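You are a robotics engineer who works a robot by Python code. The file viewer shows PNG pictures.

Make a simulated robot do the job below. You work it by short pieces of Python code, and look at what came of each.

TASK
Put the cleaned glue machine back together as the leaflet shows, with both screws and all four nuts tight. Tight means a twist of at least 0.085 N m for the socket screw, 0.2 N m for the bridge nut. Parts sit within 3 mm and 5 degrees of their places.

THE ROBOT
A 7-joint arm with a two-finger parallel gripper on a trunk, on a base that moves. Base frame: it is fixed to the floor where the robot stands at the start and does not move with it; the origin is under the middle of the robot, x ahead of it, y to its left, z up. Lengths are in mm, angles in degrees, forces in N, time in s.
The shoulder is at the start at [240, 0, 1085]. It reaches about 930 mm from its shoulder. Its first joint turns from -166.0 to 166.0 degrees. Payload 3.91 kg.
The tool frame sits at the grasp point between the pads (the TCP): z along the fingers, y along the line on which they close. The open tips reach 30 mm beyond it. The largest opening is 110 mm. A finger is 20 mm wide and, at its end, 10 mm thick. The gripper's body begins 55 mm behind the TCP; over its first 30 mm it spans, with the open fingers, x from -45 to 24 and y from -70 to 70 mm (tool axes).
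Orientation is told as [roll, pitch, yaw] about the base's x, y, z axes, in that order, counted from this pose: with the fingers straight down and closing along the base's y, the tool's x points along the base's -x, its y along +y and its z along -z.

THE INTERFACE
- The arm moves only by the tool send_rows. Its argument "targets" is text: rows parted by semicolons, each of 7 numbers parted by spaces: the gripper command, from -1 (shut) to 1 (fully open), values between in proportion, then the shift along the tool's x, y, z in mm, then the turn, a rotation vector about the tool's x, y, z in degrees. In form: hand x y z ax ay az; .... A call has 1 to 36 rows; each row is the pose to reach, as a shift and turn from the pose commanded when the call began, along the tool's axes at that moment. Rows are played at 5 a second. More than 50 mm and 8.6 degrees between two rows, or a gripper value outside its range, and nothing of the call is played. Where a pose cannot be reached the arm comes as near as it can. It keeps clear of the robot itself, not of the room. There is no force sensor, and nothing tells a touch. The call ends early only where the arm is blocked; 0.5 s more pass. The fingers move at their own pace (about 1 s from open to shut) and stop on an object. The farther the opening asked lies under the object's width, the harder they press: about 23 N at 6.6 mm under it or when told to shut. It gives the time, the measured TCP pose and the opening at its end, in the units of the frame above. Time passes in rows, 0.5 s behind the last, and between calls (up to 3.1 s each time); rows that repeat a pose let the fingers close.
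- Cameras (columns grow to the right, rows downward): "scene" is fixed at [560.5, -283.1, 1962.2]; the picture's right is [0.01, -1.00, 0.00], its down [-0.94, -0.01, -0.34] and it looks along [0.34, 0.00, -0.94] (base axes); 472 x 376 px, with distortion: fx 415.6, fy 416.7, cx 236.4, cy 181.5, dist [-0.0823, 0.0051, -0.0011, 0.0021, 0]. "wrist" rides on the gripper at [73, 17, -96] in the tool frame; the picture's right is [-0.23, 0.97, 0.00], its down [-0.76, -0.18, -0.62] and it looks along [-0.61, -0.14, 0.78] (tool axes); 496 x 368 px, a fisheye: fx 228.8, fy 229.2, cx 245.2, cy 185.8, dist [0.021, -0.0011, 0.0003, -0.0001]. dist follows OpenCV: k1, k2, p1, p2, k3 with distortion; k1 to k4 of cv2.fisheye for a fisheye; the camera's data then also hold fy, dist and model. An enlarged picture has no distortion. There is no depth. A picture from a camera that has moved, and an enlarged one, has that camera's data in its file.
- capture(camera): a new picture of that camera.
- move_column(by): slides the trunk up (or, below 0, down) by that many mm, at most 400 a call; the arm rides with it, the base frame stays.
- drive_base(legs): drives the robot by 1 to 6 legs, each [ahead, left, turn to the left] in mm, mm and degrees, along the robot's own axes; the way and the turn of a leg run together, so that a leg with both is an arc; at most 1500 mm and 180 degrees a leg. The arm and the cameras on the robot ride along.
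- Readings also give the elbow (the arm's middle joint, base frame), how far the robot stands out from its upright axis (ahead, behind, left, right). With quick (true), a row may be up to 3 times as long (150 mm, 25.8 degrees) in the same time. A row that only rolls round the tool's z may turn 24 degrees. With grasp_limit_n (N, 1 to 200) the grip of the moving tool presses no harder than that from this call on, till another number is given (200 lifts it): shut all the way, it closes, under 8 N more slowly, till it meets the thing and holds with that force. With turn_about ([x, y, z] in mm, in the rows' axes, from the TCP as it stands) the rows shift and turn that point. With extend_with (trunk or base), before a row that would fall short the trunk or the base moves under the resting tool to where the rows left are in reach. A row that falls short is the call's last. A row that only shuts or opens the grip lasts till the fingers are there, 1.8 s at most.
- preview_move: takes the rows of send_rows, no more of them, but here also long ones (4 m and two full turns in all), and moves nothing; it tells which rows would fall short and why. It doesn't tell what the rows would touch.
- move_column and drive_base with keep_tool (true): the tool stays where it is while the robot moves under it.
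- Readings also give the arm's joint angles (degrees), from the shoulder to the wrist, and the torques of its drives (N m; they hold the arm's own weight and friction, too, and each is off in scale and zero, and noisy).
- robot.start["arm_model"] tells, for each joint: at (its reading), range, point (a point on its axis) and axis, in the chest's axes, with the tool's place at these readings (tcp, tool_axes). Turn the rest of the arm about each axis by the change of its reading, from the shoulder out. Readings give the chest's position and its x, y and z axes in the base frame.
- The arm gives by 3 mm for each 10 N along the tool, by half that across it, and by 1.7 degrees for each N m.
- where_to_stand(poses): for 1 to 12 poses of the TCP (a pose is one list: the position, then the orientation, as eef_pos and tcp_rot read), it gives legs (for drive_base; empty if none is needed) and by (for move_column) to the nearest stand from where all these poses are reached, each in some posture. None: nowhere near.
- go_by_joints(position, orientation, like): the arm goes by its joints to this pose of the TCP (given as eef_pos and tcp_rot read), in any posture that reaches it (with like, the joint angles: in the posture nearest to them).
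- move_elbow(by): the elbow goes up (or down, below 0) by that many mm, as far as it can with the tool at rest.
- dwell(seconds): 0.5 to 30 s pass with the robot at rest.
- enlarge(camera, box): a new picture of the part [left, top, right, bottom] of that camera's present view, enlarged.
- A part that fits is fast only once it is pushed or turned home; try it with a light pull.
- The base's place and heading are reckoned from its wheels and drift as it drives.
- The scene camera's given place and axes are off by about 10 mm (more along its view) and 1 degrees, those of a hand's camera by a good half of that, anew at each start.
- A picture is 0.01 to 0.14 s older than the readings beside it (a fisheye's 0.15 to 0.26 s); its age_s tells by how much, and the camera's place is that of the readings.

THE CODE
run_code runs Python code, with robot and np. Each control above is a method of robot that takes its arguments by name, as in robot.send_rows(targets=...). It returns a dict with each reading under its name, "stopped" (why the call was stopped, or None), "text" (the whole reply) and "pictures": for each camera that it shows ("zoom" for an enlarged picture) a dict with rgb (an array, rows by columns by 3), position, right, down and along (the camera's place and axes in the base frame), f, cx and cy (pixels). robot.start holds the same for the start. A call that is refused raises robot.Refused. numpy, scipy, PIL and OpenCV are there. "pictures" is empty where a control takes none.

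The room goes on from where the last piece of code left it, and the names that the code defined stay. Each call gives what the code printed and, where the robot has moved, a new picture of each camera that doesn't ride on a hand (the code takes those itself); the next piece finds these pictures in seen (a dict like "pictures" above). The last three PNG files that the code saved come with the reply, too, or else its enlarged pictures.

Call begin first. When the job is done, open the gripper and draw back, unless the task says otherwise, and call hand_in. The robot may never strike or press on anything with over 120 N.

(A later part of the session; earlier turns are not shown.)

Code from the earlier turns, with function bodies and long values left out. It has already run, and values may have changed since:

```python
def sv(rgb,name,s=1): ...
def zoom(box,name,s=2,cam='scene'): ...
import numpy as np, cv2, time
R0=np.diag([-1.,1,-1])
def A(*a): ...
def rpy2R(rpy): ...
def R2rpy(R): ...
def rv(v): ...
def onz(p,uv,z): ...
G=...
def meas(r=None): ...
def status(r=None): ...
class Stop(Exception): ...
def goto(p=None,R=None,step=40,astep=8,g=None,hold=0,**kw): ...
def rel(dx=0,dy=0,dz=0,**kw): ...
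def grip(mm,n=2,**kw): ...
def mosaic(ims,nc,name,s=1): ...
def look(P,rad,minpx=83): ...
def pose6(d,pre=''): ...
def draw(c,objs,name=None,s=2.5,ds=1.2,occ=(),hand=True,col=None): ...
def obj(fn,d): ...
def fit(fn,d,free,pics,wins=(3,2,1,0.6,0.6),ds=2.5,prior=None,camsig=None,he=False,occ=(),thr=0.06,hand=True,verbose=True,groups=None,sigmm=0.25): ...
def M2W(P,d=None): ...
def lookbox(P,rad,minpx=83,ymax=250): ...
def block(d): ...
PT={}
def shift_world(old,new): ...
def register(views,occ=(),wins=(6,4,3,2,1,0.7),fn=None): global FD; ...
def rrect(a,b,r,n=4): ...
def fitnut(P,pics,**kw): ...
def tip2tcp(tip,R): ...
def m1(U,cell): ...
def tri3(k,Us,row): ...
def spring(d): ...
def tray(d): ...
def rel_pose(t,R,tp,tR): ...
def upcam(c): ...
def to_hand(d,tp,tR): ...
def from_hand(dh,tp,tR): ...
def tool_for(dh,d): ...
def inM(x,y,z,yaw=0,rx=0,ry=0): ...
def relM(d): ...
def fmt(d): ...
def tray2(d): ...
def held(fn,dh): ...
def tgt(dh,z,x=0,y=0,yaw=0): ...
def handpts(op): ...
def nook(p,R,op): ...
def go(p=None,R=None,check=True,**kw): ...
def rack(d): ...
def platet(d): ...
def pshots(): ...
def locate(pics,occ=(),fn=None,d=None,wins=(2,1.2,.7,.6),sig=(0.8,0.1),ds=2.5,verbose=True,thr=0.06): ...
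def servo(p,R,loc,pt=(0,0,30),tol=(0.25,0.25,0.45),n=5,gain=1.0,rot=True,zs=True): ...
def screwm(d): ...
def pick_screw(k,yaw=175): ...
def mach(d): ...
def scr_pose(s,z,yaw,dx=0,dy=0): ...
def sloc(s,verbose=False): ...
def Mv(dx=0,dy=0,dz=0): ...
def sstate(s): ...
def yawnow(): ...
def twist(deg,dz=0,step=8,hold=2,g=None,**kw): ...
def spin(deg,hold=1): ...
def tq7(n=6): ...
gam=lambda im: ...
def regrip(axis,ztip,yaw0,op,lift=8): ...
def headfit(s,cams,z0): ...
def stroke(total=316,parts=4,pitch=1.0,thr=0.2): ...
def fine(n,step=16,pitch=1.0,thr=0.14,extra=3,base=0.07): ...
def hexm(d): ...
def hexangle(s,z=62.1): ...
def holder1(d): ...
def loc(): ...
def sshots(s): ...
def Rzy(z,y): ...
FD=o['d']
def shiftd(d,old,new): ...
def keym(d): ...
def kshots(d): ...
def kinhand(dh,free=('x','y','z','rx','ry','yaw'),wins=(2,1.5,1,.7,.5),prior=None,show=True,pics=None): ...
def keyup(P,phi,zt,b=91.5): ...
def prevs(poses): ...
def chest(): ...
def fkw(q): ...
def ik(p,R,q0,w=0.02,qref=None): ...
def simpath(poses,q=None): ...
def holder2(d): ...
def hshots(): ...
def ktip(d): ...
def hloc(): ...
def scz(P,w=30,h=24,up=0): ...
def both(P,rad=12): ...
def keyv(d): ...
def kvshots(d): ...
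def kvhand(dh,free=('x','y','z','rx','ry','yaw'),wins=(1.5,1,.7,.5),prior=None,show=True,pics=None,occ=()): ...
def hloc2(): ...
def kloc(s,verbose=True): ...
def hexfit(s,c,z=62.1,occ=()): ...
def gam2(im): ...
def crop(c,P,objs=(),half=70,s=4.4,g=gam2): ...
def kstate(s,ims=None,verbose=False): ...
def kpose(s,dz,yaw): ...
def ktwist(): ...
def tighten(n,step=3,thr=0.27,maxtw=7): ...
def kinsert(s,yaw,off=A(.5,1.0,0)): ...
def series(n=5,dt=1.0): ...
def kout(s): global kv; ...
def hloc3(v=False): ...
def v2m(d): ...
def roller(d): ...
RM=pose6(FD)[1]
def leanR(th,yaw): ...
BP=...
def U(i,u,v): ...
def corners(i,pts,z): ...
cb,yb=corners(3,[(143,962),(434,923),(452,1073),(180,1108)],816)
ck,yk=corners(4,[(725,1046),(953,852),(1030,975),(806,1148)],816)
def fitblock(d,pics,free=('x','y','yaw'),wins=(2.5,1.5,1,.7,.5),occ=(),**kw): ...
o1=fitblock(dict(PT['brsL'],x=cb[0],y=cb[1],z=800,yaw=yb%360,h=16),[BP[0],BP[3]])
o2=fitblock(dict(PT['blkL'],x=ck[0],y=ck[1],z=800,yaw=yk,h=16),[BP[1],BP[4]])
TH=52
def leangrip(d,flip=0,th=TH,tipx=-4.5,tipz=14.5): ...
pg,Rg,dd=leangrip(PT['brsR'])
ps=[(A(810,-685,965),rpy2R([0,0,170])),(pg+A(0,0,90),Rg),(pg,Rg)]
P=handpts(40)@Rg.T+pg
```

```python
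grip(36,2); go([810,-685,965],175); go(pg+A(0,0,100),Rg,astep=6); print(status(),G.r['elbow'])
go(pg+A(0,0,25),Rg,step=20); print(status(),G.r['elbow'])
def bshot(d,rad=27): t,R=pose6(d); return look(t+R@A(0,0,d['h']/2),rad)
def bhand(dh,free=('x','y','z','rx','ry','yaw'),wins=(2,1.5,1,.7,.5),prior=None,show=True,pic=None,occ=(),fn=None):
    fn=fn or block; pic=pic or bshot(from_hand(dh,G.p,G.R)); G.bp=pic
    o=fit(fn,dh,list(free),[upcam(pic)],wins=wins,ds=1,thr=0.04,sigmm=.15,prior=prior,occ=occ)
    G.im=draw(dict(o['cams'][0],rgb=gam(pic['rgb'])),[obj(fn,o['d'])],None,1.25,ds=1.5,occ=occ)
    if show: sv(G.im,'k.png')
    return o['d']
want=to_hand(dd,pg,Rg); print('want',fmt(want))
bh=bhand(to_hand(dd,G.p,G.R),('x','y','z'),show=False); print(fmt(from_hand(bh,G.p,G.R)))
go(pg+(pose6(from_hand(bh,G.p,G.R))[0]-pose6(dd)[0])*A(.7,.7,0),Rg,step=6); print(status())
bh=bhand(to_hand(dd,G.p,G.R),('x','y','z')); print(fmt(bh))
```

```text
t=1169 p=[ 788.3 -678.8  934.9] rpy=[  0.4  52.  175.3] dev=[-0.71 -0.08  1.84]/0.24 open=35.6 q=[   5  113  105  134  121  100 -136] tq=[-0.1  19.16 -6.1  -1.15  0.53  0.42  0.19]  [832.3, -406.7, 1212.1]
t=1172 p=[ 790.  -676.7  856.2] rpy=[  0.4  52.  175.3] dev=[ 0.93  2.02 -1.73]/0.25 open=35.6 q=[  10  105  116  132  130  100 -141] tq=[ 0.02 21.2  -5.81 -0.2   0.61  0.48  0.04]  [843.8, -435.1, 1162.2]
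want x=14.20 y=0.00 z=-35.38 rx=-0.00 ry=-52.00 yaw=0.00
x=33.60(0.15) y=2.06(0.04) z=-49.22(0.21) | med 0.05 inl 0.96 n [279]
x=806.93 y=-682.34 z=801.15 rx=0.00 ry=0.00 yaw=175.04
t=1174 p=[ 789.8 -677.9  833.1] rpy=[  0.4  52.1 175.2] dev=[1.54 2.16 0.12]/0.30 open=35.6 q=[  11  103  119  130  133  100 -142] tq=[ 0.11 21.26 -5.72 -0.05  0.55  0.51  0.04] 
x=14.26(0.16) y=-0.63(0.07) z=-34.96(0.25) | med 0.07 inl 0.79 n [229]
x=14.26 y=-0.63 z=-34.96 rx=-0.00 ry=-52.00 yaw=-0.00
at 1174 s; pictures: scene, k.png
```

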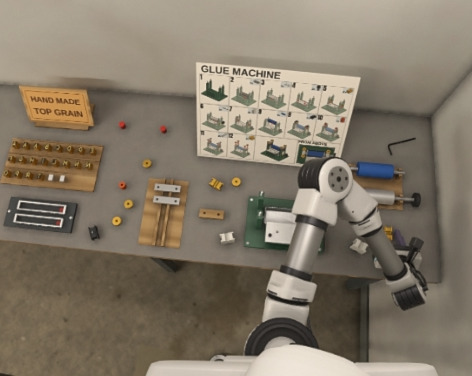

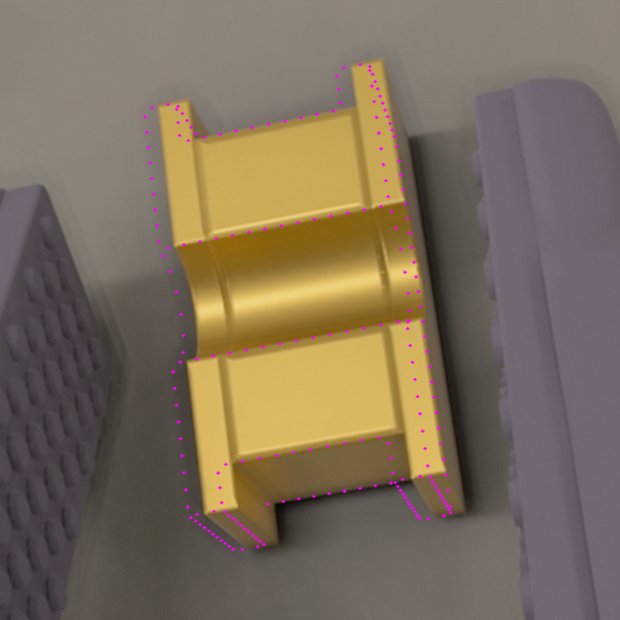

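```python
G.contact=True; grip(25,3); grip(0,4); print(status())
rel(dz=8,step=3); rel(dz=50,step=15,hold=2); G.contact=False; print(status())
bh=bhand(dict(bh,y=0),prior={'y':.3,'x':1,'z':1,'rx':.5,'yaw':.5,'ry':1.5},wins=(1,.7,.5,.4)); print(fmt(bh))
```

```text
t=1177 p=[ 789.8 -677.8  833.1] rpy=[  0.4  52.  175.2] dev=[1.54 2.26 0.12]/0.29 open=20.3 q=[  11  103  119  130  133  100 -142] tq=[-0.12 21.31 -5.83 -0.12  0.62  0.46  0.03] 
t=1179 p=[ 787.7 -678.3  891.3] rpy=[  0.4  51.8 175.2] dev=[-0.56  1.76  0.32]/0.35 open=20.3 q=[   8  108  111  133  126  101 -139] tq=[ 0.59 20.08 -5.78 -0.94  0.79  0.58  0.  ] 
x=14.40(0.15) y=-0.28(0.12) z=-35.26(0.27) rx=0.14(0.41) ry=-52.17(0.32) yaw=-0.10(0.24) | med 0.04 inl 1.00 n [152]
x=14.40 y=-0.28 z=-35.26 rx=0.14 ry=-52.17 yaw=-0.10
at 1179 s; pictures: scene, k.png
```

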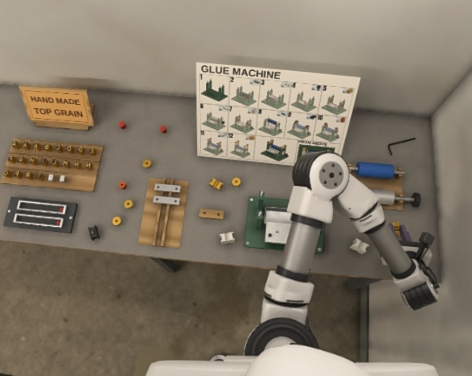

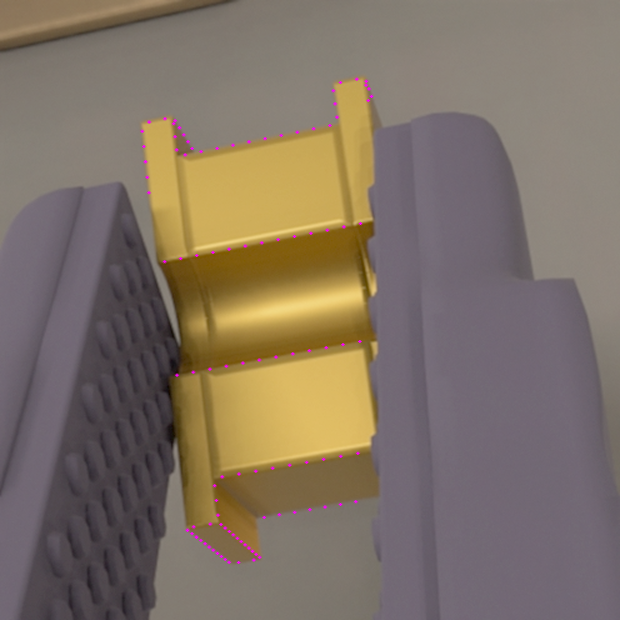

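```python
go([800,-680,960],Rg,step=25); go([815,-660,1000],175,astep=6); go([840,-540,1050],85,step=30); go(M2W([10,-75,245]),-5,step=30); print(status(),G.r['elbow'])
p1,R1=tgt(bh,175,0,-75); print(prevs([(p1,R1),tgt(bh,25,0,-75)]))
go(p1,R1,astep=5); print(status(),G.r['elbow'])
go(*tgt(bh,150,0,-75),step=10); print(status(),G.r['elbow'])
def slotshots(s,z=120):
    return [lookbox(M2W([[-37,s*75,145],[37,s*75,145],[0,s*60,z],[0,s*90,z],[-37,s*75,100],[37,s*75,100]]),6),lookbox(M2W([[-82,s*55,62],[-82,0,62],[-82,s*105,0],[55,s*105,0],[30,0,30]]),8)]
def sloc2(s,occ=(),verbose=True): return locate(slotshots(s),fn=mach,occ=list(occ),verbose=verbose,ds=2)
tp,tR,cams=sloc2(-1,[held(block,bh)]); print(relM(from_hand(bh,tp,tR)))
mosaic([draw(dict(c,rgb=gam(c['rgb'])),[obj(mach,FD),obj(block,from_hand(bh,tp,tR))],None,1.9,ds=1.5) for c in cams],2,'k.png')
zoom([230,90,430,290],'z.png',2)
```

```text
t=1189 p=[ 849.8 -467.2 1055.1] rpy=[ 0.  0. -5.] dev=[-0.02  0.34  0.27]/0.01 open=20.3 q=[-45 105  69 122  66  99 103] tq=[-0.47 18.14 -7.06 -2.3   0.09 -0.01  0.06]  [770.2, -121.5, 1188.8]
every row is in reach
t=1192 p=[ 858.9 -468.2 1018.5] rpy=[-0.2 52.  -5. ] dev=[ 0.04 -0.22  0.67]/0.18 open=20.3 q=[-33 103  93  95  32 113 116] tq=[-0.05 23.47 -7.3  -1.13 -0.83  0.27  0.1 ]  [819.1, -182.6, 1163.4]
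t=1193 p=[ 859.6 -468.5  993.1] rpy=[-0.2 52.  -5. ] dev=[ 0.72 -0.52  0.31]/0.18 open=20.3 q=[-32 104  98  95  32 110 119] tq=[-0.04 24.41 -7.54 -1.29 -0.84  0.39  0.04]  [820.7, -181.6, 1165.2]
locate: true-cmd [ 0.82 -0.58  0.21] [-0.14 -0.23  0.03] E [ 0.24 -0.78 -0.16 -0.11 -0.06 -0.03] med 0.10 inl 0.74 [89, 145]
[  1.01 -75.58 150.15  -0.12  -0.25   0.03]
at 1193 s; pictures: scene, k.png, z.png
```

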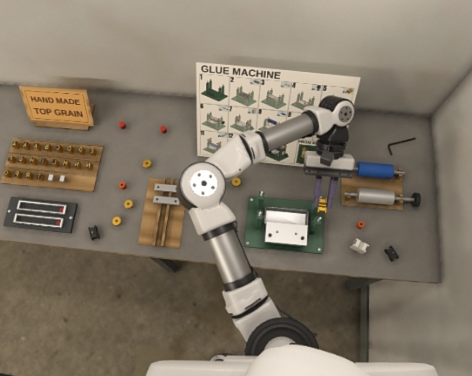

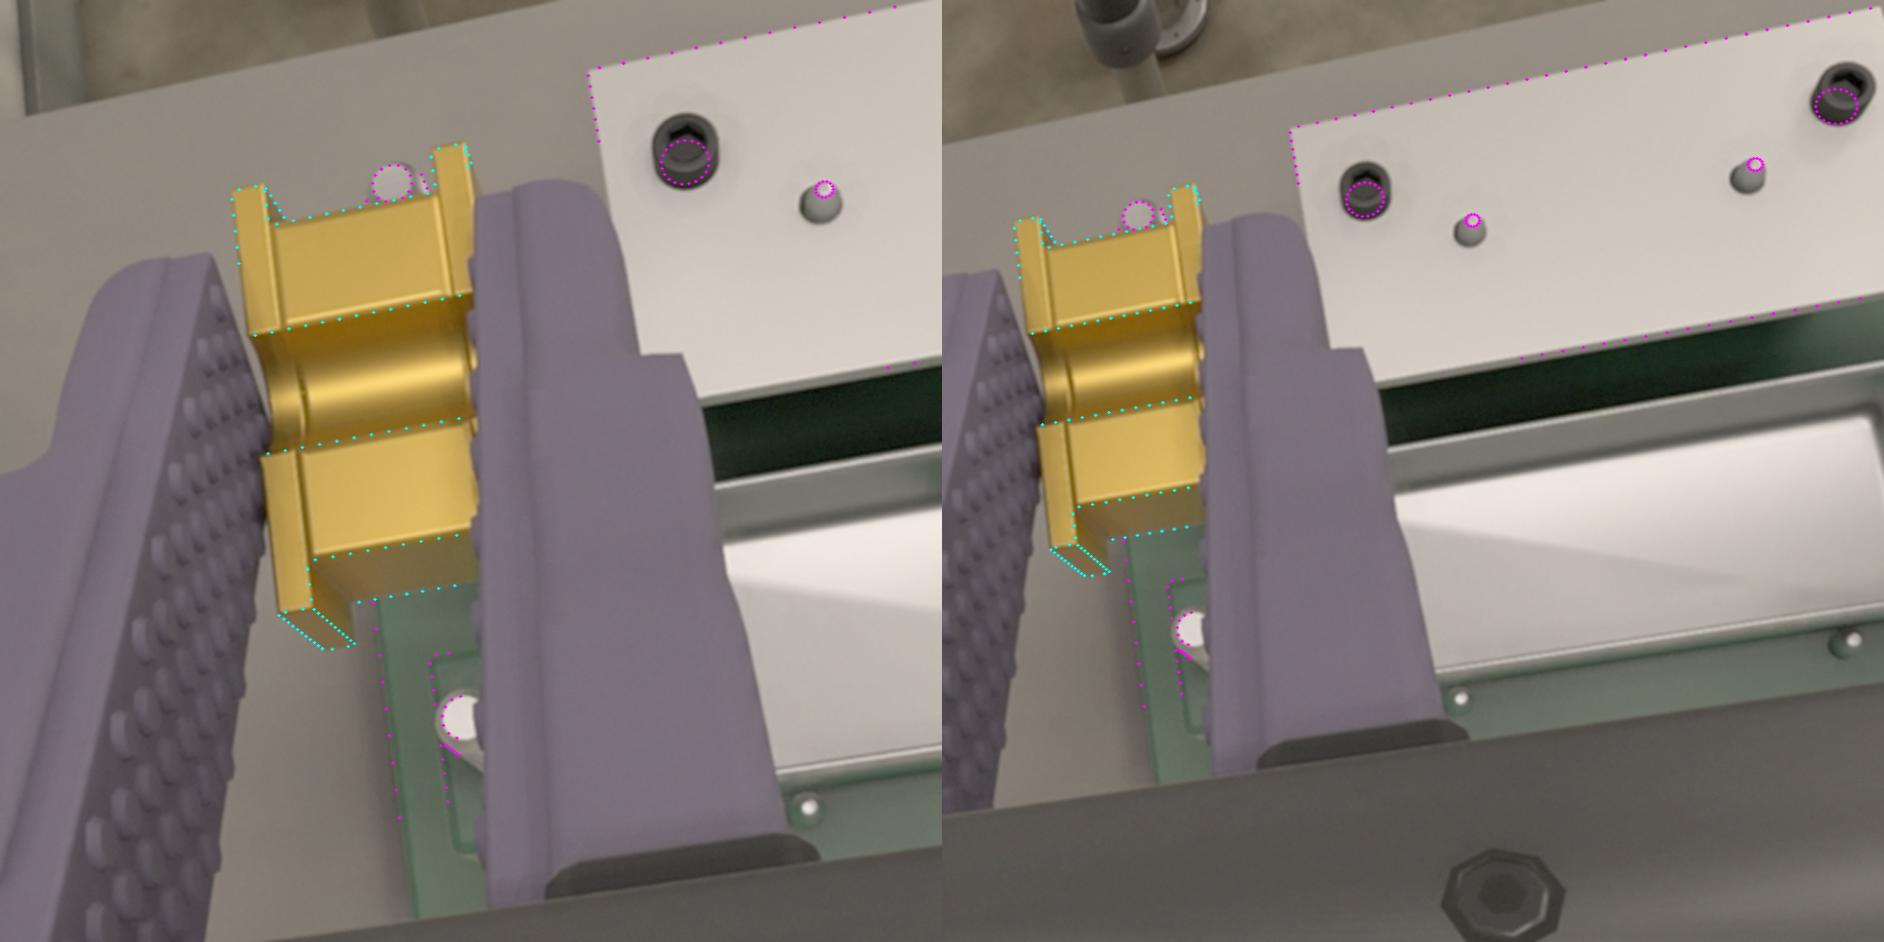

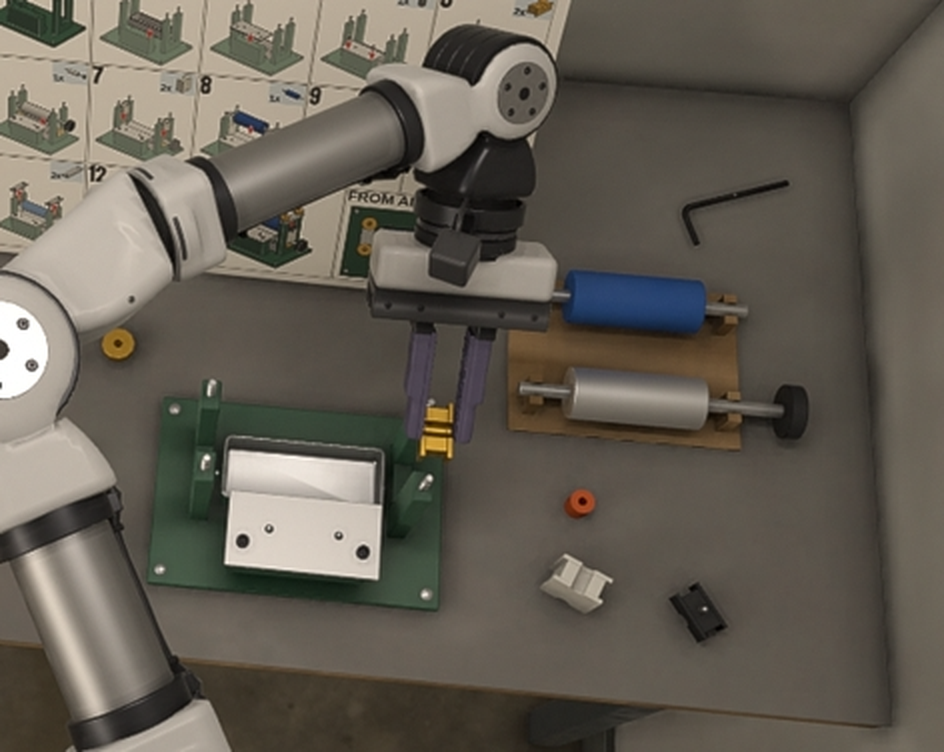

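```python
def bstate(s,bh,fn=None,ims=None):
    fn=fn or block; tp,tR,cams=sloc2(s,[held(fn,bh)]+XOCC,False); m=relM(from_hand(bh,tp,tR)); mc=relM(from_hand(bh,G.p,G.R))
    print('part',m-A(0,s*75,0,0,0,0),'cmd',mc[:3]-A(0,s*75,0),'inl %.2f'%G.fit['inl'],G.fit['n'])
    if ims is not None: ims.append(draw(dict(cams[0],rgb=gam(cams[0]['rgb'])),[obj(mach,FD),obj(fn,from_hand(bh,tp,tR))],None,1.25,ds=2))
    return m,mc
XOCC=[]
def centre(s,bh,z,fn=None,n=5,tol=(.3,.45),yaw=0):
    for i in range(n+1):
        m,mc=bstate(s,bh,fn); e=A(0,s*75,z)-m[:3]
        if (abs(e[0])<tol[0] and abs(e[1])<tol[1] and abs(e[2])<1.0) or i==n: return m
        if np.linalg.norm(e)>4: raise Stop('far off')
        goto(G.p+RM@(e*A(.75,.75,.5)),hold=3)
p1,R1=tgt(bh,123,-.7,-75+.5); goto(p1,R1,step=7,hold=3); G.contact=True
centre(-1,bh,122.5)
ims=[]
for dz in (-2.2,-2,-2.5,-5):
    rel(dz=dz,step=1.2,hold=3); m,mc=bstate(-1,bh,ims=ims)
    if m[2]-mc[2]>1.6: print('blocked'); break
bh2=bhand(bh,('x','z','ry'),show=False,wins=(1,.7,.5)); mosaic([ims[0],ims[-1],G.im],3,'k.png')
```

```text
part [  0.97  -0.31 121.82  -0.1   -0.24   0.  ] cmd [ -0.7   0.5 123. ] inl 0.77 [166, 222]
part [ -0.21   0.55 122.98  -0.08  -0.25  -0.  ] cmd [ -1.43   0.73 123.34] inl 0.80 [160, 217]
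part [  0.01  -0.41 122.85  -0.09  -0.26   0.02] cmd [ -1.27   0.32 123.1 ] inl 0.80 [159, 218]
part [ -0.21   0.61 120.16  -0.11  -0.23  -0.  ] cmd [ -1.27   0.32 120.9 ] inl 0.80 [163, 219]
part [ -0.92  -0.49 118.81  -0.11  -0.26   0.01] cmd [ -1.27   0.32 118.9 ] inl 0.80 [165, 215]
part [ -0.38   0.29 115.95  -0.1   -0.26   0.01] cmd [ -1.27   0.32 116.4 ] inl 0.77 [177, 226]
part [ -0.3    0.29 111.12  -0.07  -0.25   0.01] cmd [ -1.27   0.32 111.4 ] inl 0.78 [179, 238]
x=14.30(0.10) z=-35.43(0.17) ry=-51.85(0.37) | med 0.06 inl 0.74 n [149]
at 1202 s; pictures: scene, k.png
```

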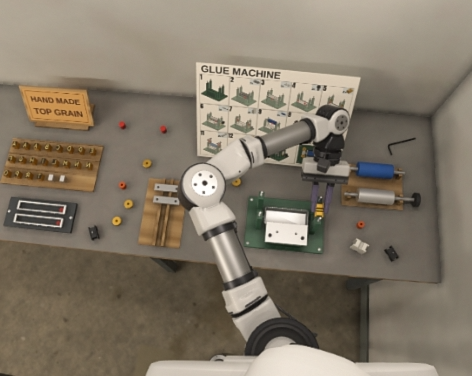

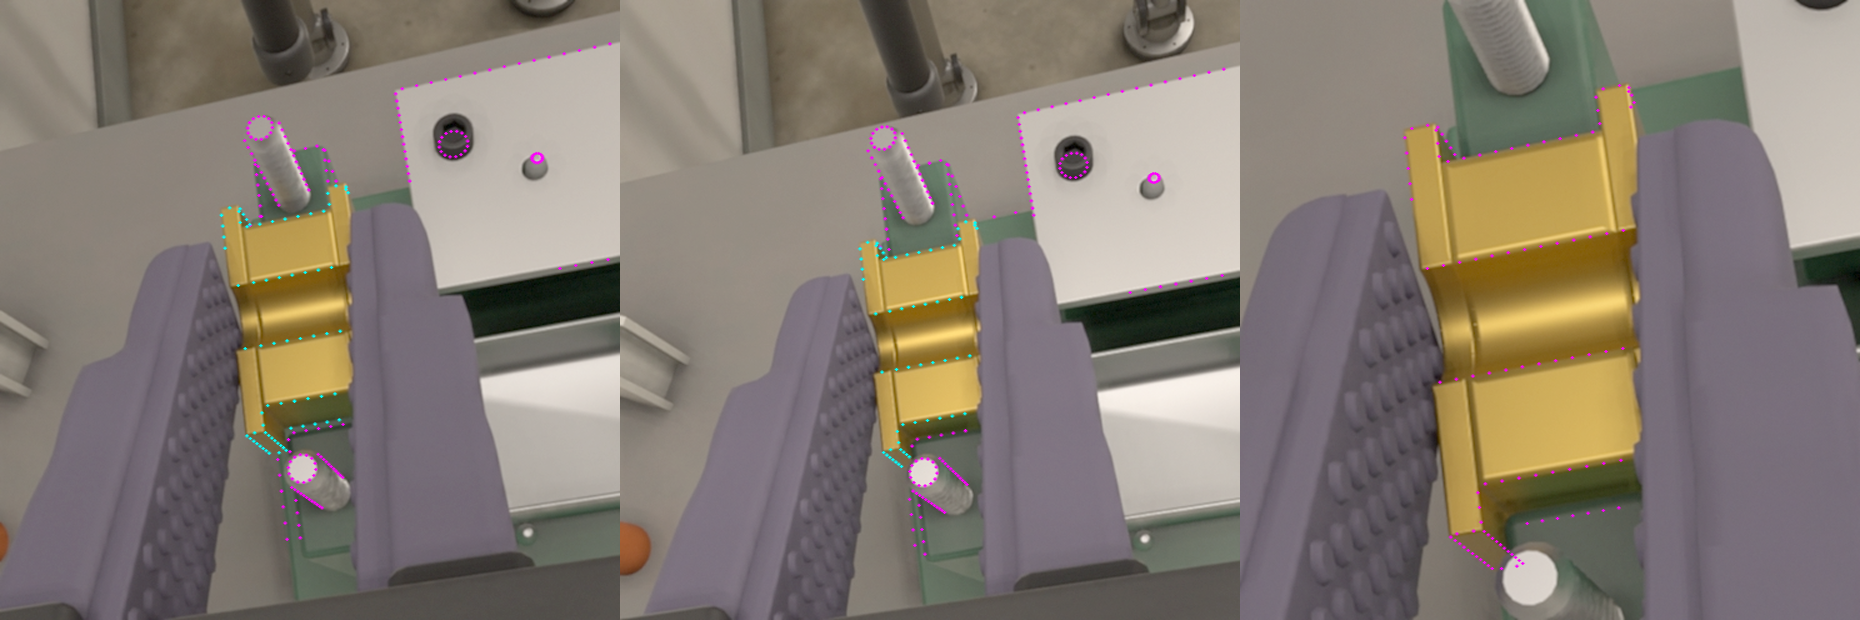

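```python
def descend(s,bh,zs,fn=None,ims=None,lag=1.7,corr=True):
    for z in zs:
        mc=relM(from_hand(bh,G.p,G.R)); dz=z-mc[2]
        goto(G.p+A(0,0,dz),step=min(4,max(1.0,abs(dz)/4)),hold=3); m,mc=bstate(s,bh,fn,ims=ims)
        if m[2]-mc[2]>lag: print('blocked'); return m
    return m
ims=[]; rel(.3,0,0); m=descend(-1,bh,[95,75,55,40,30,27],ims=ims); print(status(),G.r['elbow'])
mosaic([ims[1],ims[3],ims[-1]],3,'k.png'); zoom([250,130,400,270],'z.png',2)
```

```text
part [ 0.14  0.25 94.53 -0.05 -0.29  0.01] cmd [-0.98  0.35 95.  ] inl 0.78 [216, 287]
part [-0.22  0.27 74.72 -0.04 -0.36  0.01] cmd [-0.98  0.35 75.  ] inl 0.81 [250, 340]
part [-0.32  0.05 55.54 -0.1  -0.3  -0.04] cmd [-0.98  0.35 55.  ] inl 0.77 [292, 386]
part [-0.25  0.22 39.75 -0.07 -0.3  -0.06] cmd [-0.98  0.35 40.  ] inl 0.77 [311, 402]
part [-0.22 -0.2  29.83 -0.1  -0.29 -0.06] cmd [-0.98  0.35 30.  ] inl 0.72 [312, 422]
part [ 0.27  0.11 26.7  -0.14 -0.28 -0.08] cmd [-0.98  0.35 27.  ] inl 0.72 [306, 419]
t=1212 p=[ 859.  -467.6  869.5] rpy=[-0.2 52.  -5. ] dev=[ 1.07 -0.04 -0.27]/0.19 open=20.3 q=[-30  94 107  94  44 102 124] tq=[ 0.16 25.27 -7.56 -0.19 -0.86  0.37  0.08]  [831.5, -189.5, 1102.8]
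at 1212 s; pictures: scene, k.png, z.png
```

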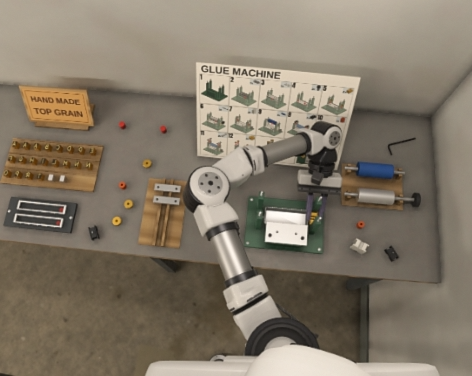

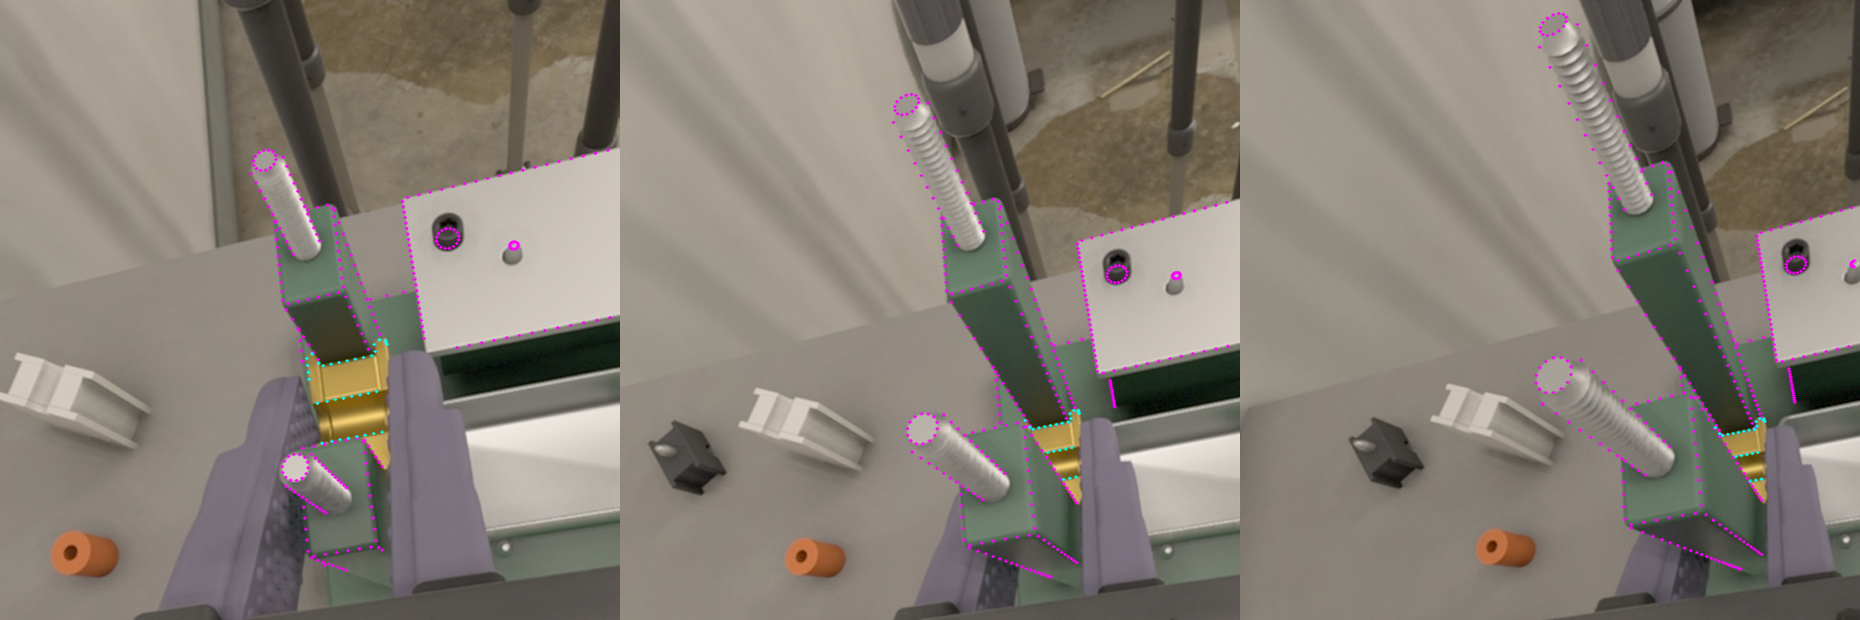

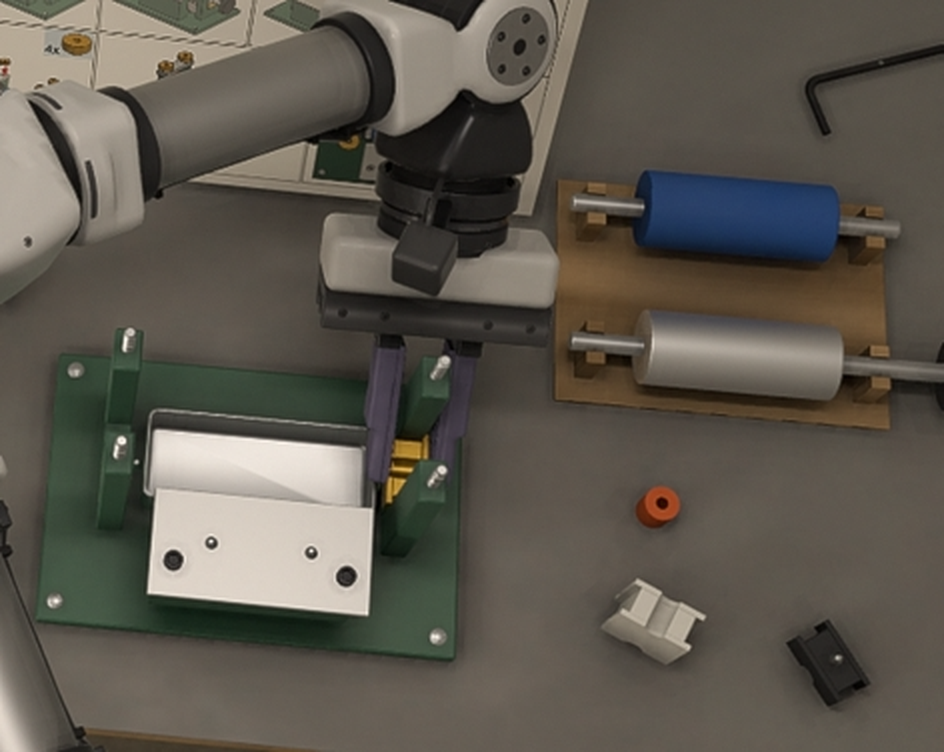

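```python
m=descend(-1,bh,[25.4,24.6])
grip(28,4); print(status())
rel(dz=12,step=4); rel(3,0,125,step=18,hold=2); G.contact=False; print(status())
go(M2W([10,-75,215]),-5,astep=6); grip(70,2)
IN={}
def seatcheck(name,fn,d,s,views,free=('x','y','z','yaw'),occ=(),rad=30,zc=8):
    cams=[]
    for p,y in views:
        if p is not None: go(M2W(p),y)
        t=pose6(d)[0]; pics=[look(t+A(0,0,zc),rad)]+slotshots(s)
        tp,tR,cs=locate(pics,fn=mach,occ=[obj(fn,d)]+list(occ)+XOCC,verbose=False); cams.append(cs[0])
    o=fit(fn,d,list(free),cams,wins=(1.5,1,.7,.5),ds=1,thr=.04,sigmm=.18,occ=[obj(mach,FD)]+list(occ)+XOCC,verbose=False,prior={'x':1,'y':1,'z':1,'yaw':2,'rx':2,'ry':2})
    print(name,relM(o['d']),'inl %.2f'%o['inl'],o['n']); IN[name]=o['d']
    return [draw(dict(c,rgb=gam(c['rgb'])),[obj(fn,o['d'])],None,1.25,ds=1.5,occ=[obj(mach,FD)]+list(occ)+XOCC) for c in cams]
ims=seatcheck('brsR',block,dict(PT['brsR'],**inM(0,-75,25.1)),-1,[([0,-75,205],85),([-20,-90,205],175)]); mosaic(ims,2,'k.png')
```

```text
part [-0.11  0.17 25.86 -0.06 -0.25 -0.04] cmd [-0.98  0.35 25.4 ] inl 0.72 [294, 413]
part [-0.12  0.15 25.85 -0.07 -0.21 -0.05] cmd [-0.98  0.35 24.6 ] inl 0.71 [294, 414]
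t=1215 p=[ 859.  -467.9  866.9] rpy=[-0.1 52.  -4.9] dev=[ 1.07 -0.34 -0.47]/0.18 open=28.0 q=[-30  94 107  94  44 102 124] tq=[ 0.07 25.47 -7.24 -0.44 -0.78  0.34  0.03] 
t=1218 p=[ 861.4 -466.4 1005.6] rpy=[-0.1 52.  -4.9] dev=[0.47 1.16 1.23]/0.18 open=28.0 q=[-32 105  97  95  32 111 119] tq=[ 0.37 23.86 -6.85 -1.51 -0.84  0.32  0.09] 
brsR [ -0.29 -74.67  25.98   0.     0.    -0.04] inl 0.91 [234, 163]
at 1228 s; pictures: scene, k.png
```

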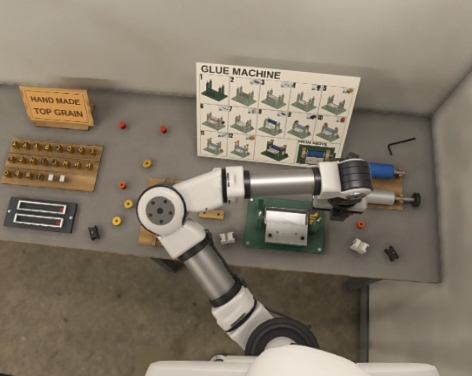

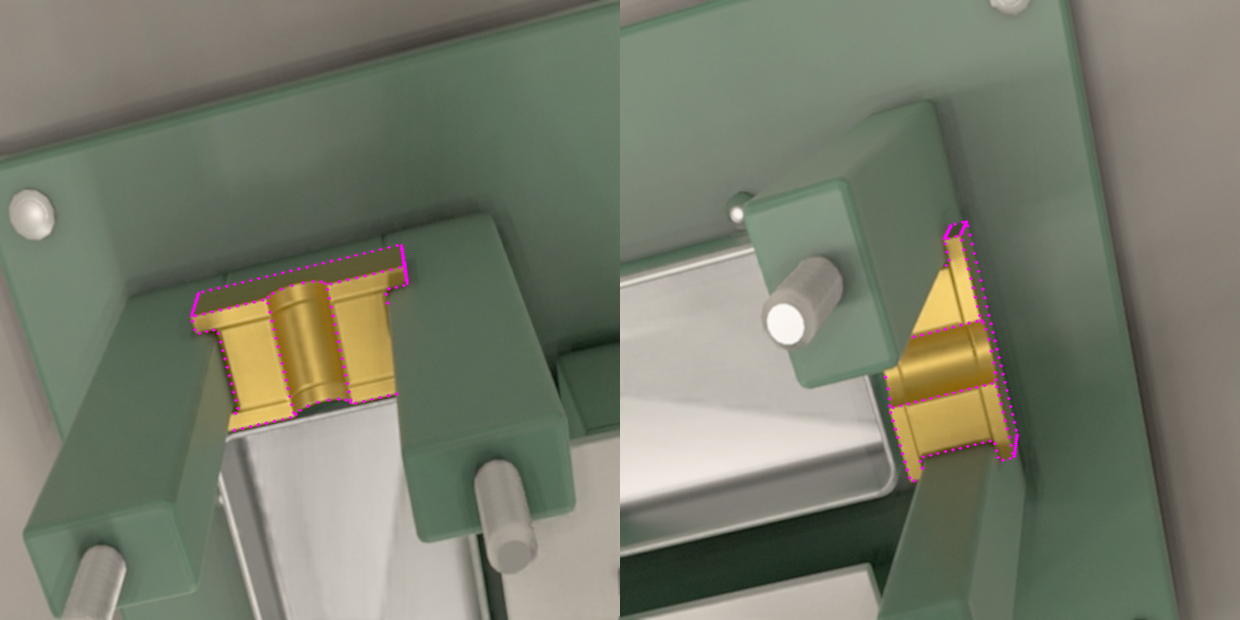

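```python
XOCC=[obj(block,IN['brsR'])]
def pickv(k,yaw,tipz,op=38,fn=None,hover=45,free=('x','y','yaw'),safe=1010,useyaw=True,rad=27):
    """upright grip on part k with the tips tipz above its origin"""
    fn=fn or block; d=PT[k]
    if useyaw: d['yaw']+=180*np.round((yaw-d['yaw'])/180); yaw=d['yaw']
    go(A(d['x'],d['y'],safe),yaw,step=35); grip(op,2)
    go(A(d['x'],d['y'],d['z']+d.get('h',0)+30+hover*0.4),yaw,step=25)
    pic=bshot(dict(d,h=d.get('h',0)),rad); o=fit(fn,d,list(free),[pic],wins=(3,2,1.2,.7,.5),ds=1,thr=.04,sigmm=.18); d=PT[k]=o['d']
    G.im0=draw(dict(pic,rgb=gam(pic['rgb'])),[obj(fn,d)],None,1.25,ds=1.5)
    if o['inl']<0.75: sv(G.im0,'k.png'); raise Stop('poor fit')
    if useyaw: yaw=d['yaw']
    go(A(d['x'],d['y'],d['z']+tipz+30),yaw,step=6); return d
def closeon(width,lift=45):
    G.contact=True; grip(width+5,3); grip(0,4); print(status())
    if abs(G.r['opening']-width)>2.2: raise Stop('unexpected opening')
    rel(dz=6,step=3); rel(dz=lift-6,step=15,hold=2); G.contact=False
go(M2W([0,0,225]),110,step=30)
d=pickv('brsL',59,3); b0=to_hand(d,G.p,G.R); closeon(20.3)
bh=bhand(dict(b0,y=0),prior={'y':.3,'x':1,'z':1,'rx':.5,'yaw':.5,'ry':1},wins=(1.5,1,.7,.5),show=False); mosaic([G.im0,G.im],2,'k.png')
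```

```text
x=950.88(0.04) y=-191.60(0.04) yaw=59.63(0.10) | med 0.09 inl 0.94 n [319]
t=1240 p=[ 950.2 -192.4  832.1] rpy=[-0.1  0.2 59.8] dev=[-0.65 -0.74 -0.31]/0.27 open=20.2 q=[-73  87  95 109  94  86  84] tq=[ 0.29 22.86 -7.68  0.3  -0.06 -0.07  0.07] 
x=-0.55(0.15) y=-0.15(0.09) z=-31.88(0.23) rx=0.19(0.27) ry=-0.02(0.29) yaw=-0.07(0.14) | med 0.04 inl 0.90 n [199]
at 1242 s; pictures: scene, k.png
```

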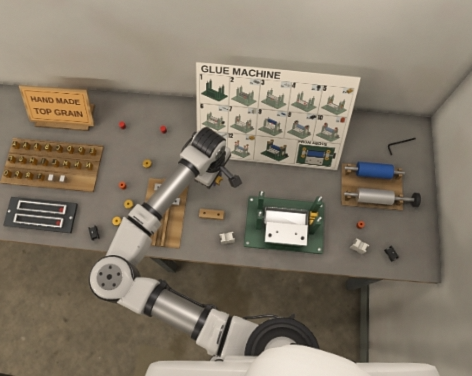

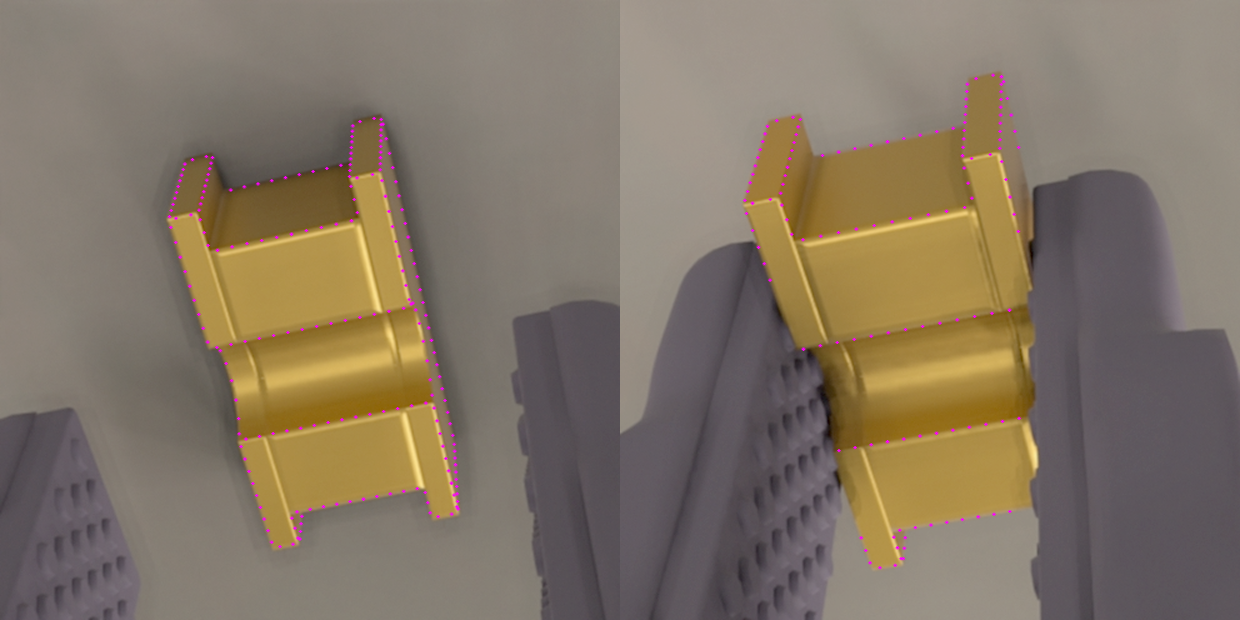

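```python
go(A(G.p[0],G.p[1],1030),step=30); go([850,-420,1030],120,step=35); go([812,-680,1000],175,step=35)
dS=dict(PT['brsL'],x=812,y=-680,z=800,yaw=175,rx=0,ry=0)
p1,R1=tool_for(dict(bh,rx=0,ry=0),dS); go(p1+A(0,0,25),R1,step=30); go(p1+A(0,0,4),R1,step=6); G.contact=True; goto(p1+A(0,0,-.3),R1,step=1.5,hold=3); print(status())
grip(27,4); grip(36,2); rel(dz=30,step=8,hold=3); G.contact=False
o=fit(block,dS,['x','y','yaw'],[bshot(dS)],wins=(3,2,1.2,.7,.5),ds=1,thr=.04,sigmm=.18); PT['brsL']=o['d']
pg,Rg,dd=leangrip(PT['brsL'])
go([812,-682,965],175); go(pg+A(0,0,100),Rg,astep=6); go(pg+A(0,0,25),Rg,step=20); go(pg,Rg,step=6); print(status())
best=None
for dy in (-1.2,0,1.2):
    d0=to_hand(dd,*meas()); d0['y']+=dy; pic=bshot(dd) if best is None else pic
    o=fit(block,d0,['x','y','z'],[upcam(pic)],wins=(1.5,1,.7,.5),ds=1,thr=.04,sigmm=.15)
    if best is None or o['inl']>best['inl']: best=o
bh=best['d']; print(fmt(bh),'want',fmt(want))
if np.linalg.norm(pose6(bh)[0]-pose6(want)[0])>1.8: raise Stop('adjust')
closeon(20.3,58)
bh=bhand(dict(bh,y=0),prior={'y':.3,'x':1,'z':1,'rx':.5,'yaw':.5,'ry':1.5},wins=(1,.7,.5,.4)); print(fmt(bh))
```

```text
t=1253 p=[ 811.  -680.2  832.1] rpy=[ -0.1   0.1 175. ] dev=[-0.44 -0.1   0.52]/0.16 open=20.2 q=[ -7  97 102 112  88  76 -99] tq=[-0.6  22.15 -6.3  -0.33 -0.06  0.17  0.02] 
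x=812.76(0.03) y=-679.72(0.03) yaw=175.00(0.09) | med 0.02 inl 0.98 n [318]
t=1264 p=[ 793.3 -678.4  833.6] rpy=[ -0.1  52.1 174.8] dev=[-0.39 -0.29  0.65]/0.16 open=36.4 q=[  11  102  119  130  134  100 -142] tq=[-0.49 21.63 -5.59  0.03  0.54  0.47  0.09] 
x=14.64(0.12) y=-0.12(0.04) z=-35.07(0.18) | med 0.05 inl 0.97 n [308]
x=14.64(0.12) y=-0.12(0.04) z=-35.07(0.18) | med 0.05 inl 0.97 n [308]
x=14.64(0.12) y=-0.12(0.04) z=-35.07(0.18) | med 0.05 inl 0.97 n [308]
x=14.64 y=-0.12 z=-35.07 rx=-0.09 ry=-52.10 yaw=0.19 want x=14.20 y=0.00 z=-35.38 rx=-0.00 ry=-52.00 yaw=0.00
t=1266 p=[ 793.3 -678.4  833.6] rpy=[ -0.2  52.1 174.8] dev=[-0.39 -0.29  0.65]/0.16 open=20.0 q=[  11  102  119  130  134  100 -142] tq=[ 0.22 21.57 -5.68 -0.15  0.62  0.44  0.04] 
x=14.83(0.15) y=-0.23(0.12) z=-35.29(0.27) rx=0.03(0.41) ry=-52.37(0.32) yaw=0.03(0.24) | med 0.04 inl 0.97 n [150]
x=14.83 y=-0.23 z=-35.29 rx=0.03 ry=-52.37 yaw=0.03
at 1268 s; pictures: scene, k.png
```

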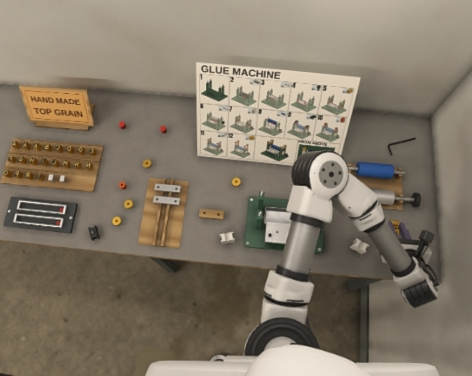

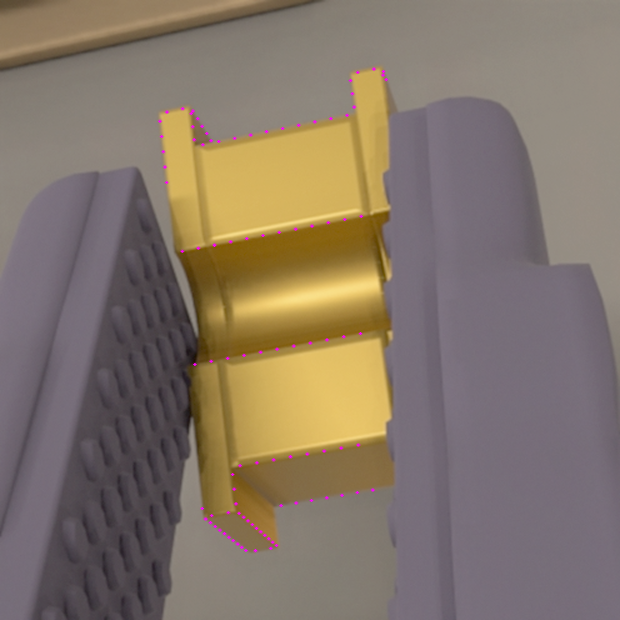

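```python
go([800,-680,960],Rg,step=25); go([815,-660,1000],175,astep=6); go([840,-540,1050],85,step=30); go(M2W([10,75,245]),-5,step=30); print(status(),G.r['elbow'])
p1,R1=tgt(bh,175,0,75); print(prevs([(p1,R1),tgt(bh,25,0,75)]))
go(p1,R1,astep=5); go(*tgt(bh,150,0,75),step=10); print(status(),G.r['elbow'])
ims=[]; m,mc=bstate(1,bh,ims=ims)
p1,R1=tgt(bh,123,-.6*(m[0]-mc[0]),75-.6*(m[1]-mc[1])); goto(p1,R1,step=7,hold=3); G.contact=True
centre(1,bh,122.5)
for dz in (-2.2,-2,-2.5,-5):
    rel(dz=dz,step=1.2,hold=3); m,mc=bstate(1,bh,ims=ims)
    if m[2]-mc[2]>1.6: print('blocked'); break
bh2=bhand(bh,('x','z','ry'),show=False,wins=(1,.7,.5)); mosaic([ims[0],ims[-1],G.im],3,'k.png')
```

```text
t=1278 p=[ 861.4 -317.9 1055.6] rpy=[ 0.3  0.  -4.8] dev=[-1.28  0.18  0.78]/0.35 open=20.0 q=[-70 105  68 124  66  99 125] tq=[ 0.15 18.44 -6.67 -2.06  0.01 -0.03  0.01]  [656.0, -30.5, 1190.0]
every row is in reach
t=1282 p=[ 871.7 -319.2  993. ] rpy=[ 0.3 52.1 -4.8] dev=[ 0.08 -0.58 -0.08]/0.36 open=20.0 q=[-47 113 107  97  36 114 140] tq=[-0.32 24.16 -6.54 -1.87 -0.65  0.54  0.06]  [757.9, -121.4, 1216.7]
part [  1.11  -0.63 150.17   0.31  -0.1   -0.16] cmd [  0.01  -0.01 150.02] inl 0.92 [51, 59]
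part [ -0.38   1.17 122.17   0.32  -0.07  -0.15] cmd [ -0.66   0.37 123.  ] inl 0.90 [155, 160]
part [ -0.3    0.19 123.28   0.3   -0.1   -0.18] cmd [ -0.37  -0.51 123.17] inl 0.89 [148, 151]
part [ -0.22  -0.76 120.66   0.3   -0.09  -0.17] cmd [ -0.37  -0.51 120.97] inl 0.85 [165, 170]
part [ -0.23  -0.71 118.78   0.32  -0.11  -0.17] cmd [ -0.37  -0.51 118.97] inl 0.85 [169, 174]
part [ -0.21  -0.42 116.49   0.31  -0.1   -0.15] cmd [ -0.37  -0.51 116.47] inl 0.87 [184, 191]
part [  0.31  -0.19 111.     0.3   -0.08  -0.11] cmd [ -0.37  -0.51 111.47] inl 0.88 [202, 204]
x=14.78(0.11) z=-35.00(0.19) ry=-54.13(0.42) | med 0.09 inl 0.82 n [137]
at 1290 s; pictures: scene, k.png
```

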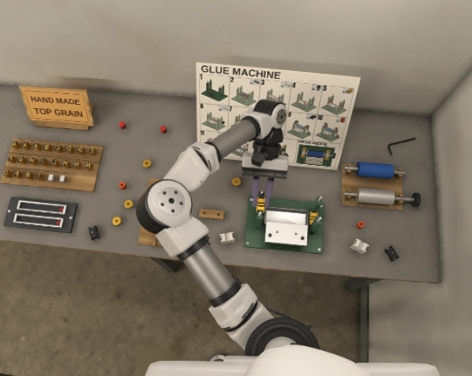

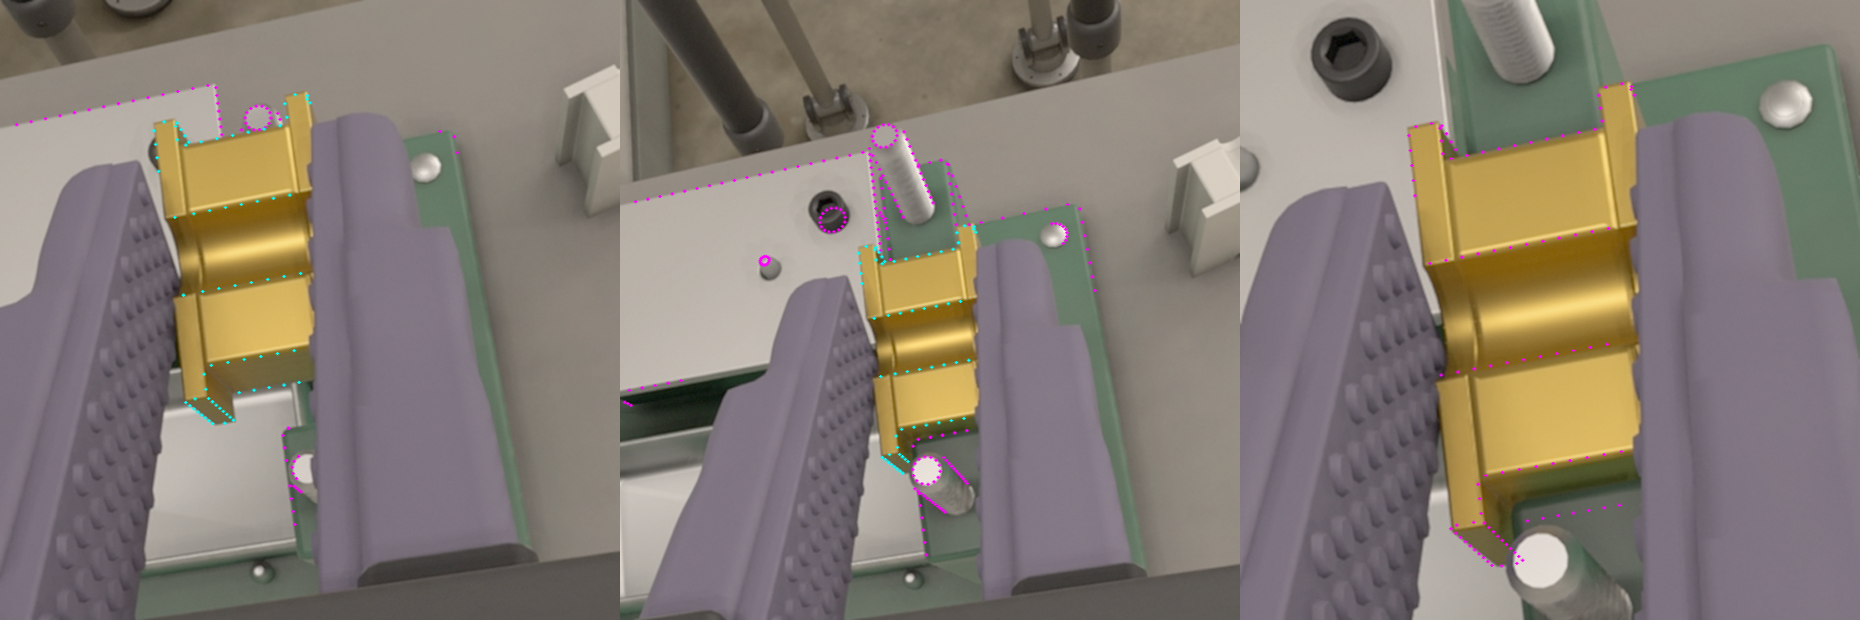

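```python
ims=[]; goto(G.p+RM@A(0,.3,0)); m=descend(1,bh,[100,85,70,55,40,30,27.5],ims=ims); print(status(),G.r['elbow'])
if m[2]>29: mosaic(ims[-1:],1,'k.png'); raise Stop('not down')
m=descend(1,bh,[26,25.2])
grip(28,4); print(status())
rel(dz=12,step=4); rel(3,0,125,step=18,hold=2); G.contact=False; print(status())
go(M2W([10,75,215]),-5,astep=6); grip(70,2)
ims=seatcheck('brsL',block,dict(PT['brsL'],**inM(0,75,26)),1,[([0,50,205],85),([-20,60,205],175)]); mosaic(ims,2,'k.png')
XOCC=[obj(block,IN['brsR']),obj(block,IN['brsL'])]
```

```text
part [ 0.16 -0.3  99.61  0.29 -0.11 -0.11] cmd [ -0.37  -0.21 100.  ] inl 0.84 [237, 230]
part [ 0.23 -0.19 84.15  0.29 -0.16 -0.09] cmd [-0.37 -0.21 85.  ] inl 0.79 [291, 246]
part [ 0.25 -0.34 69.15  0.44 -0.13 -0.13] cmd [-0.37 -0.21 70.  ] inl 0.74 [401, 289]
part [ 0.25 -0.31 54.56  0.33 -0.16 -0.15] cmd [-0.37 -0.21 55.  ] inl 0.71 [456, 306]
part [ 0.28 -0.3  39.78  0.31 -0.19 -0.15] cmd [-0.37 -0.21 40.  ] inl 0.68 [495, 335]
part [ 0.25 -0.14 29.05  0.3  -0.19 -0.19] cmd [-0.37 -0.21 30.  ] inl 0.65 [505, 333]
part [ 0.21 -0.04 26.57  0.32 -0.18 -0.18] cmd [-0.37 -0.21 27.5 ] inl 0.65 [511, 338]
t=1301 p=[ 871.1 -317.6  870. ] rpy=[ 0.3 52.2 -4.9] dev=[-0.13  1.18 -0.56]/0.35 open=20.0 q=[-43 103 116  95  46 105 142] tq=[ 0.16 25.92 -6.52 -0.92 -0.68  0.55  0.03]  [783.5, -118.9, 1151.4]
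part [ 0.28 -0.27 26.35  0.32 -0.09 -0.21] cmd [-0.37 -0.21 26.  ] inl 0.65 [510, 337]
part [ 0.27 -0.28 26.34  0.31 -0.08 -0.21] cmd [-0.37 -0.21 25.2 ] inl 0.65 [508, 336]
t=1304 p=[ 871.7 -319.   868.9] rpy=[ 0.2 52.3 -4.9] dev=[ 0.47 -0.22  0.64]/0.22 open=28.0 q=[-43 102 116  95  46 105 142] tq=[ 0.04 25.85 -6.4  -0.94 -0.58  0.48  0.08] 
t=1307 p=[ 874.1 -319.7 1005. ] rpy=[ 0.3 52.3 -4.8] dev=[-0.13 -0.92 -0.26]/0.26 open=28.0 q=[-46 115 107  96  34 114 141] tq=[ 0.31 23.27 -6.52 -2.14 -0.65  0.53  0.09] 
brsL [-0.01 74.76 26.55  0.    0.   -0.27] inl 0.91 [239, 173]
at 1317 s; pictures: scene, k.png
```

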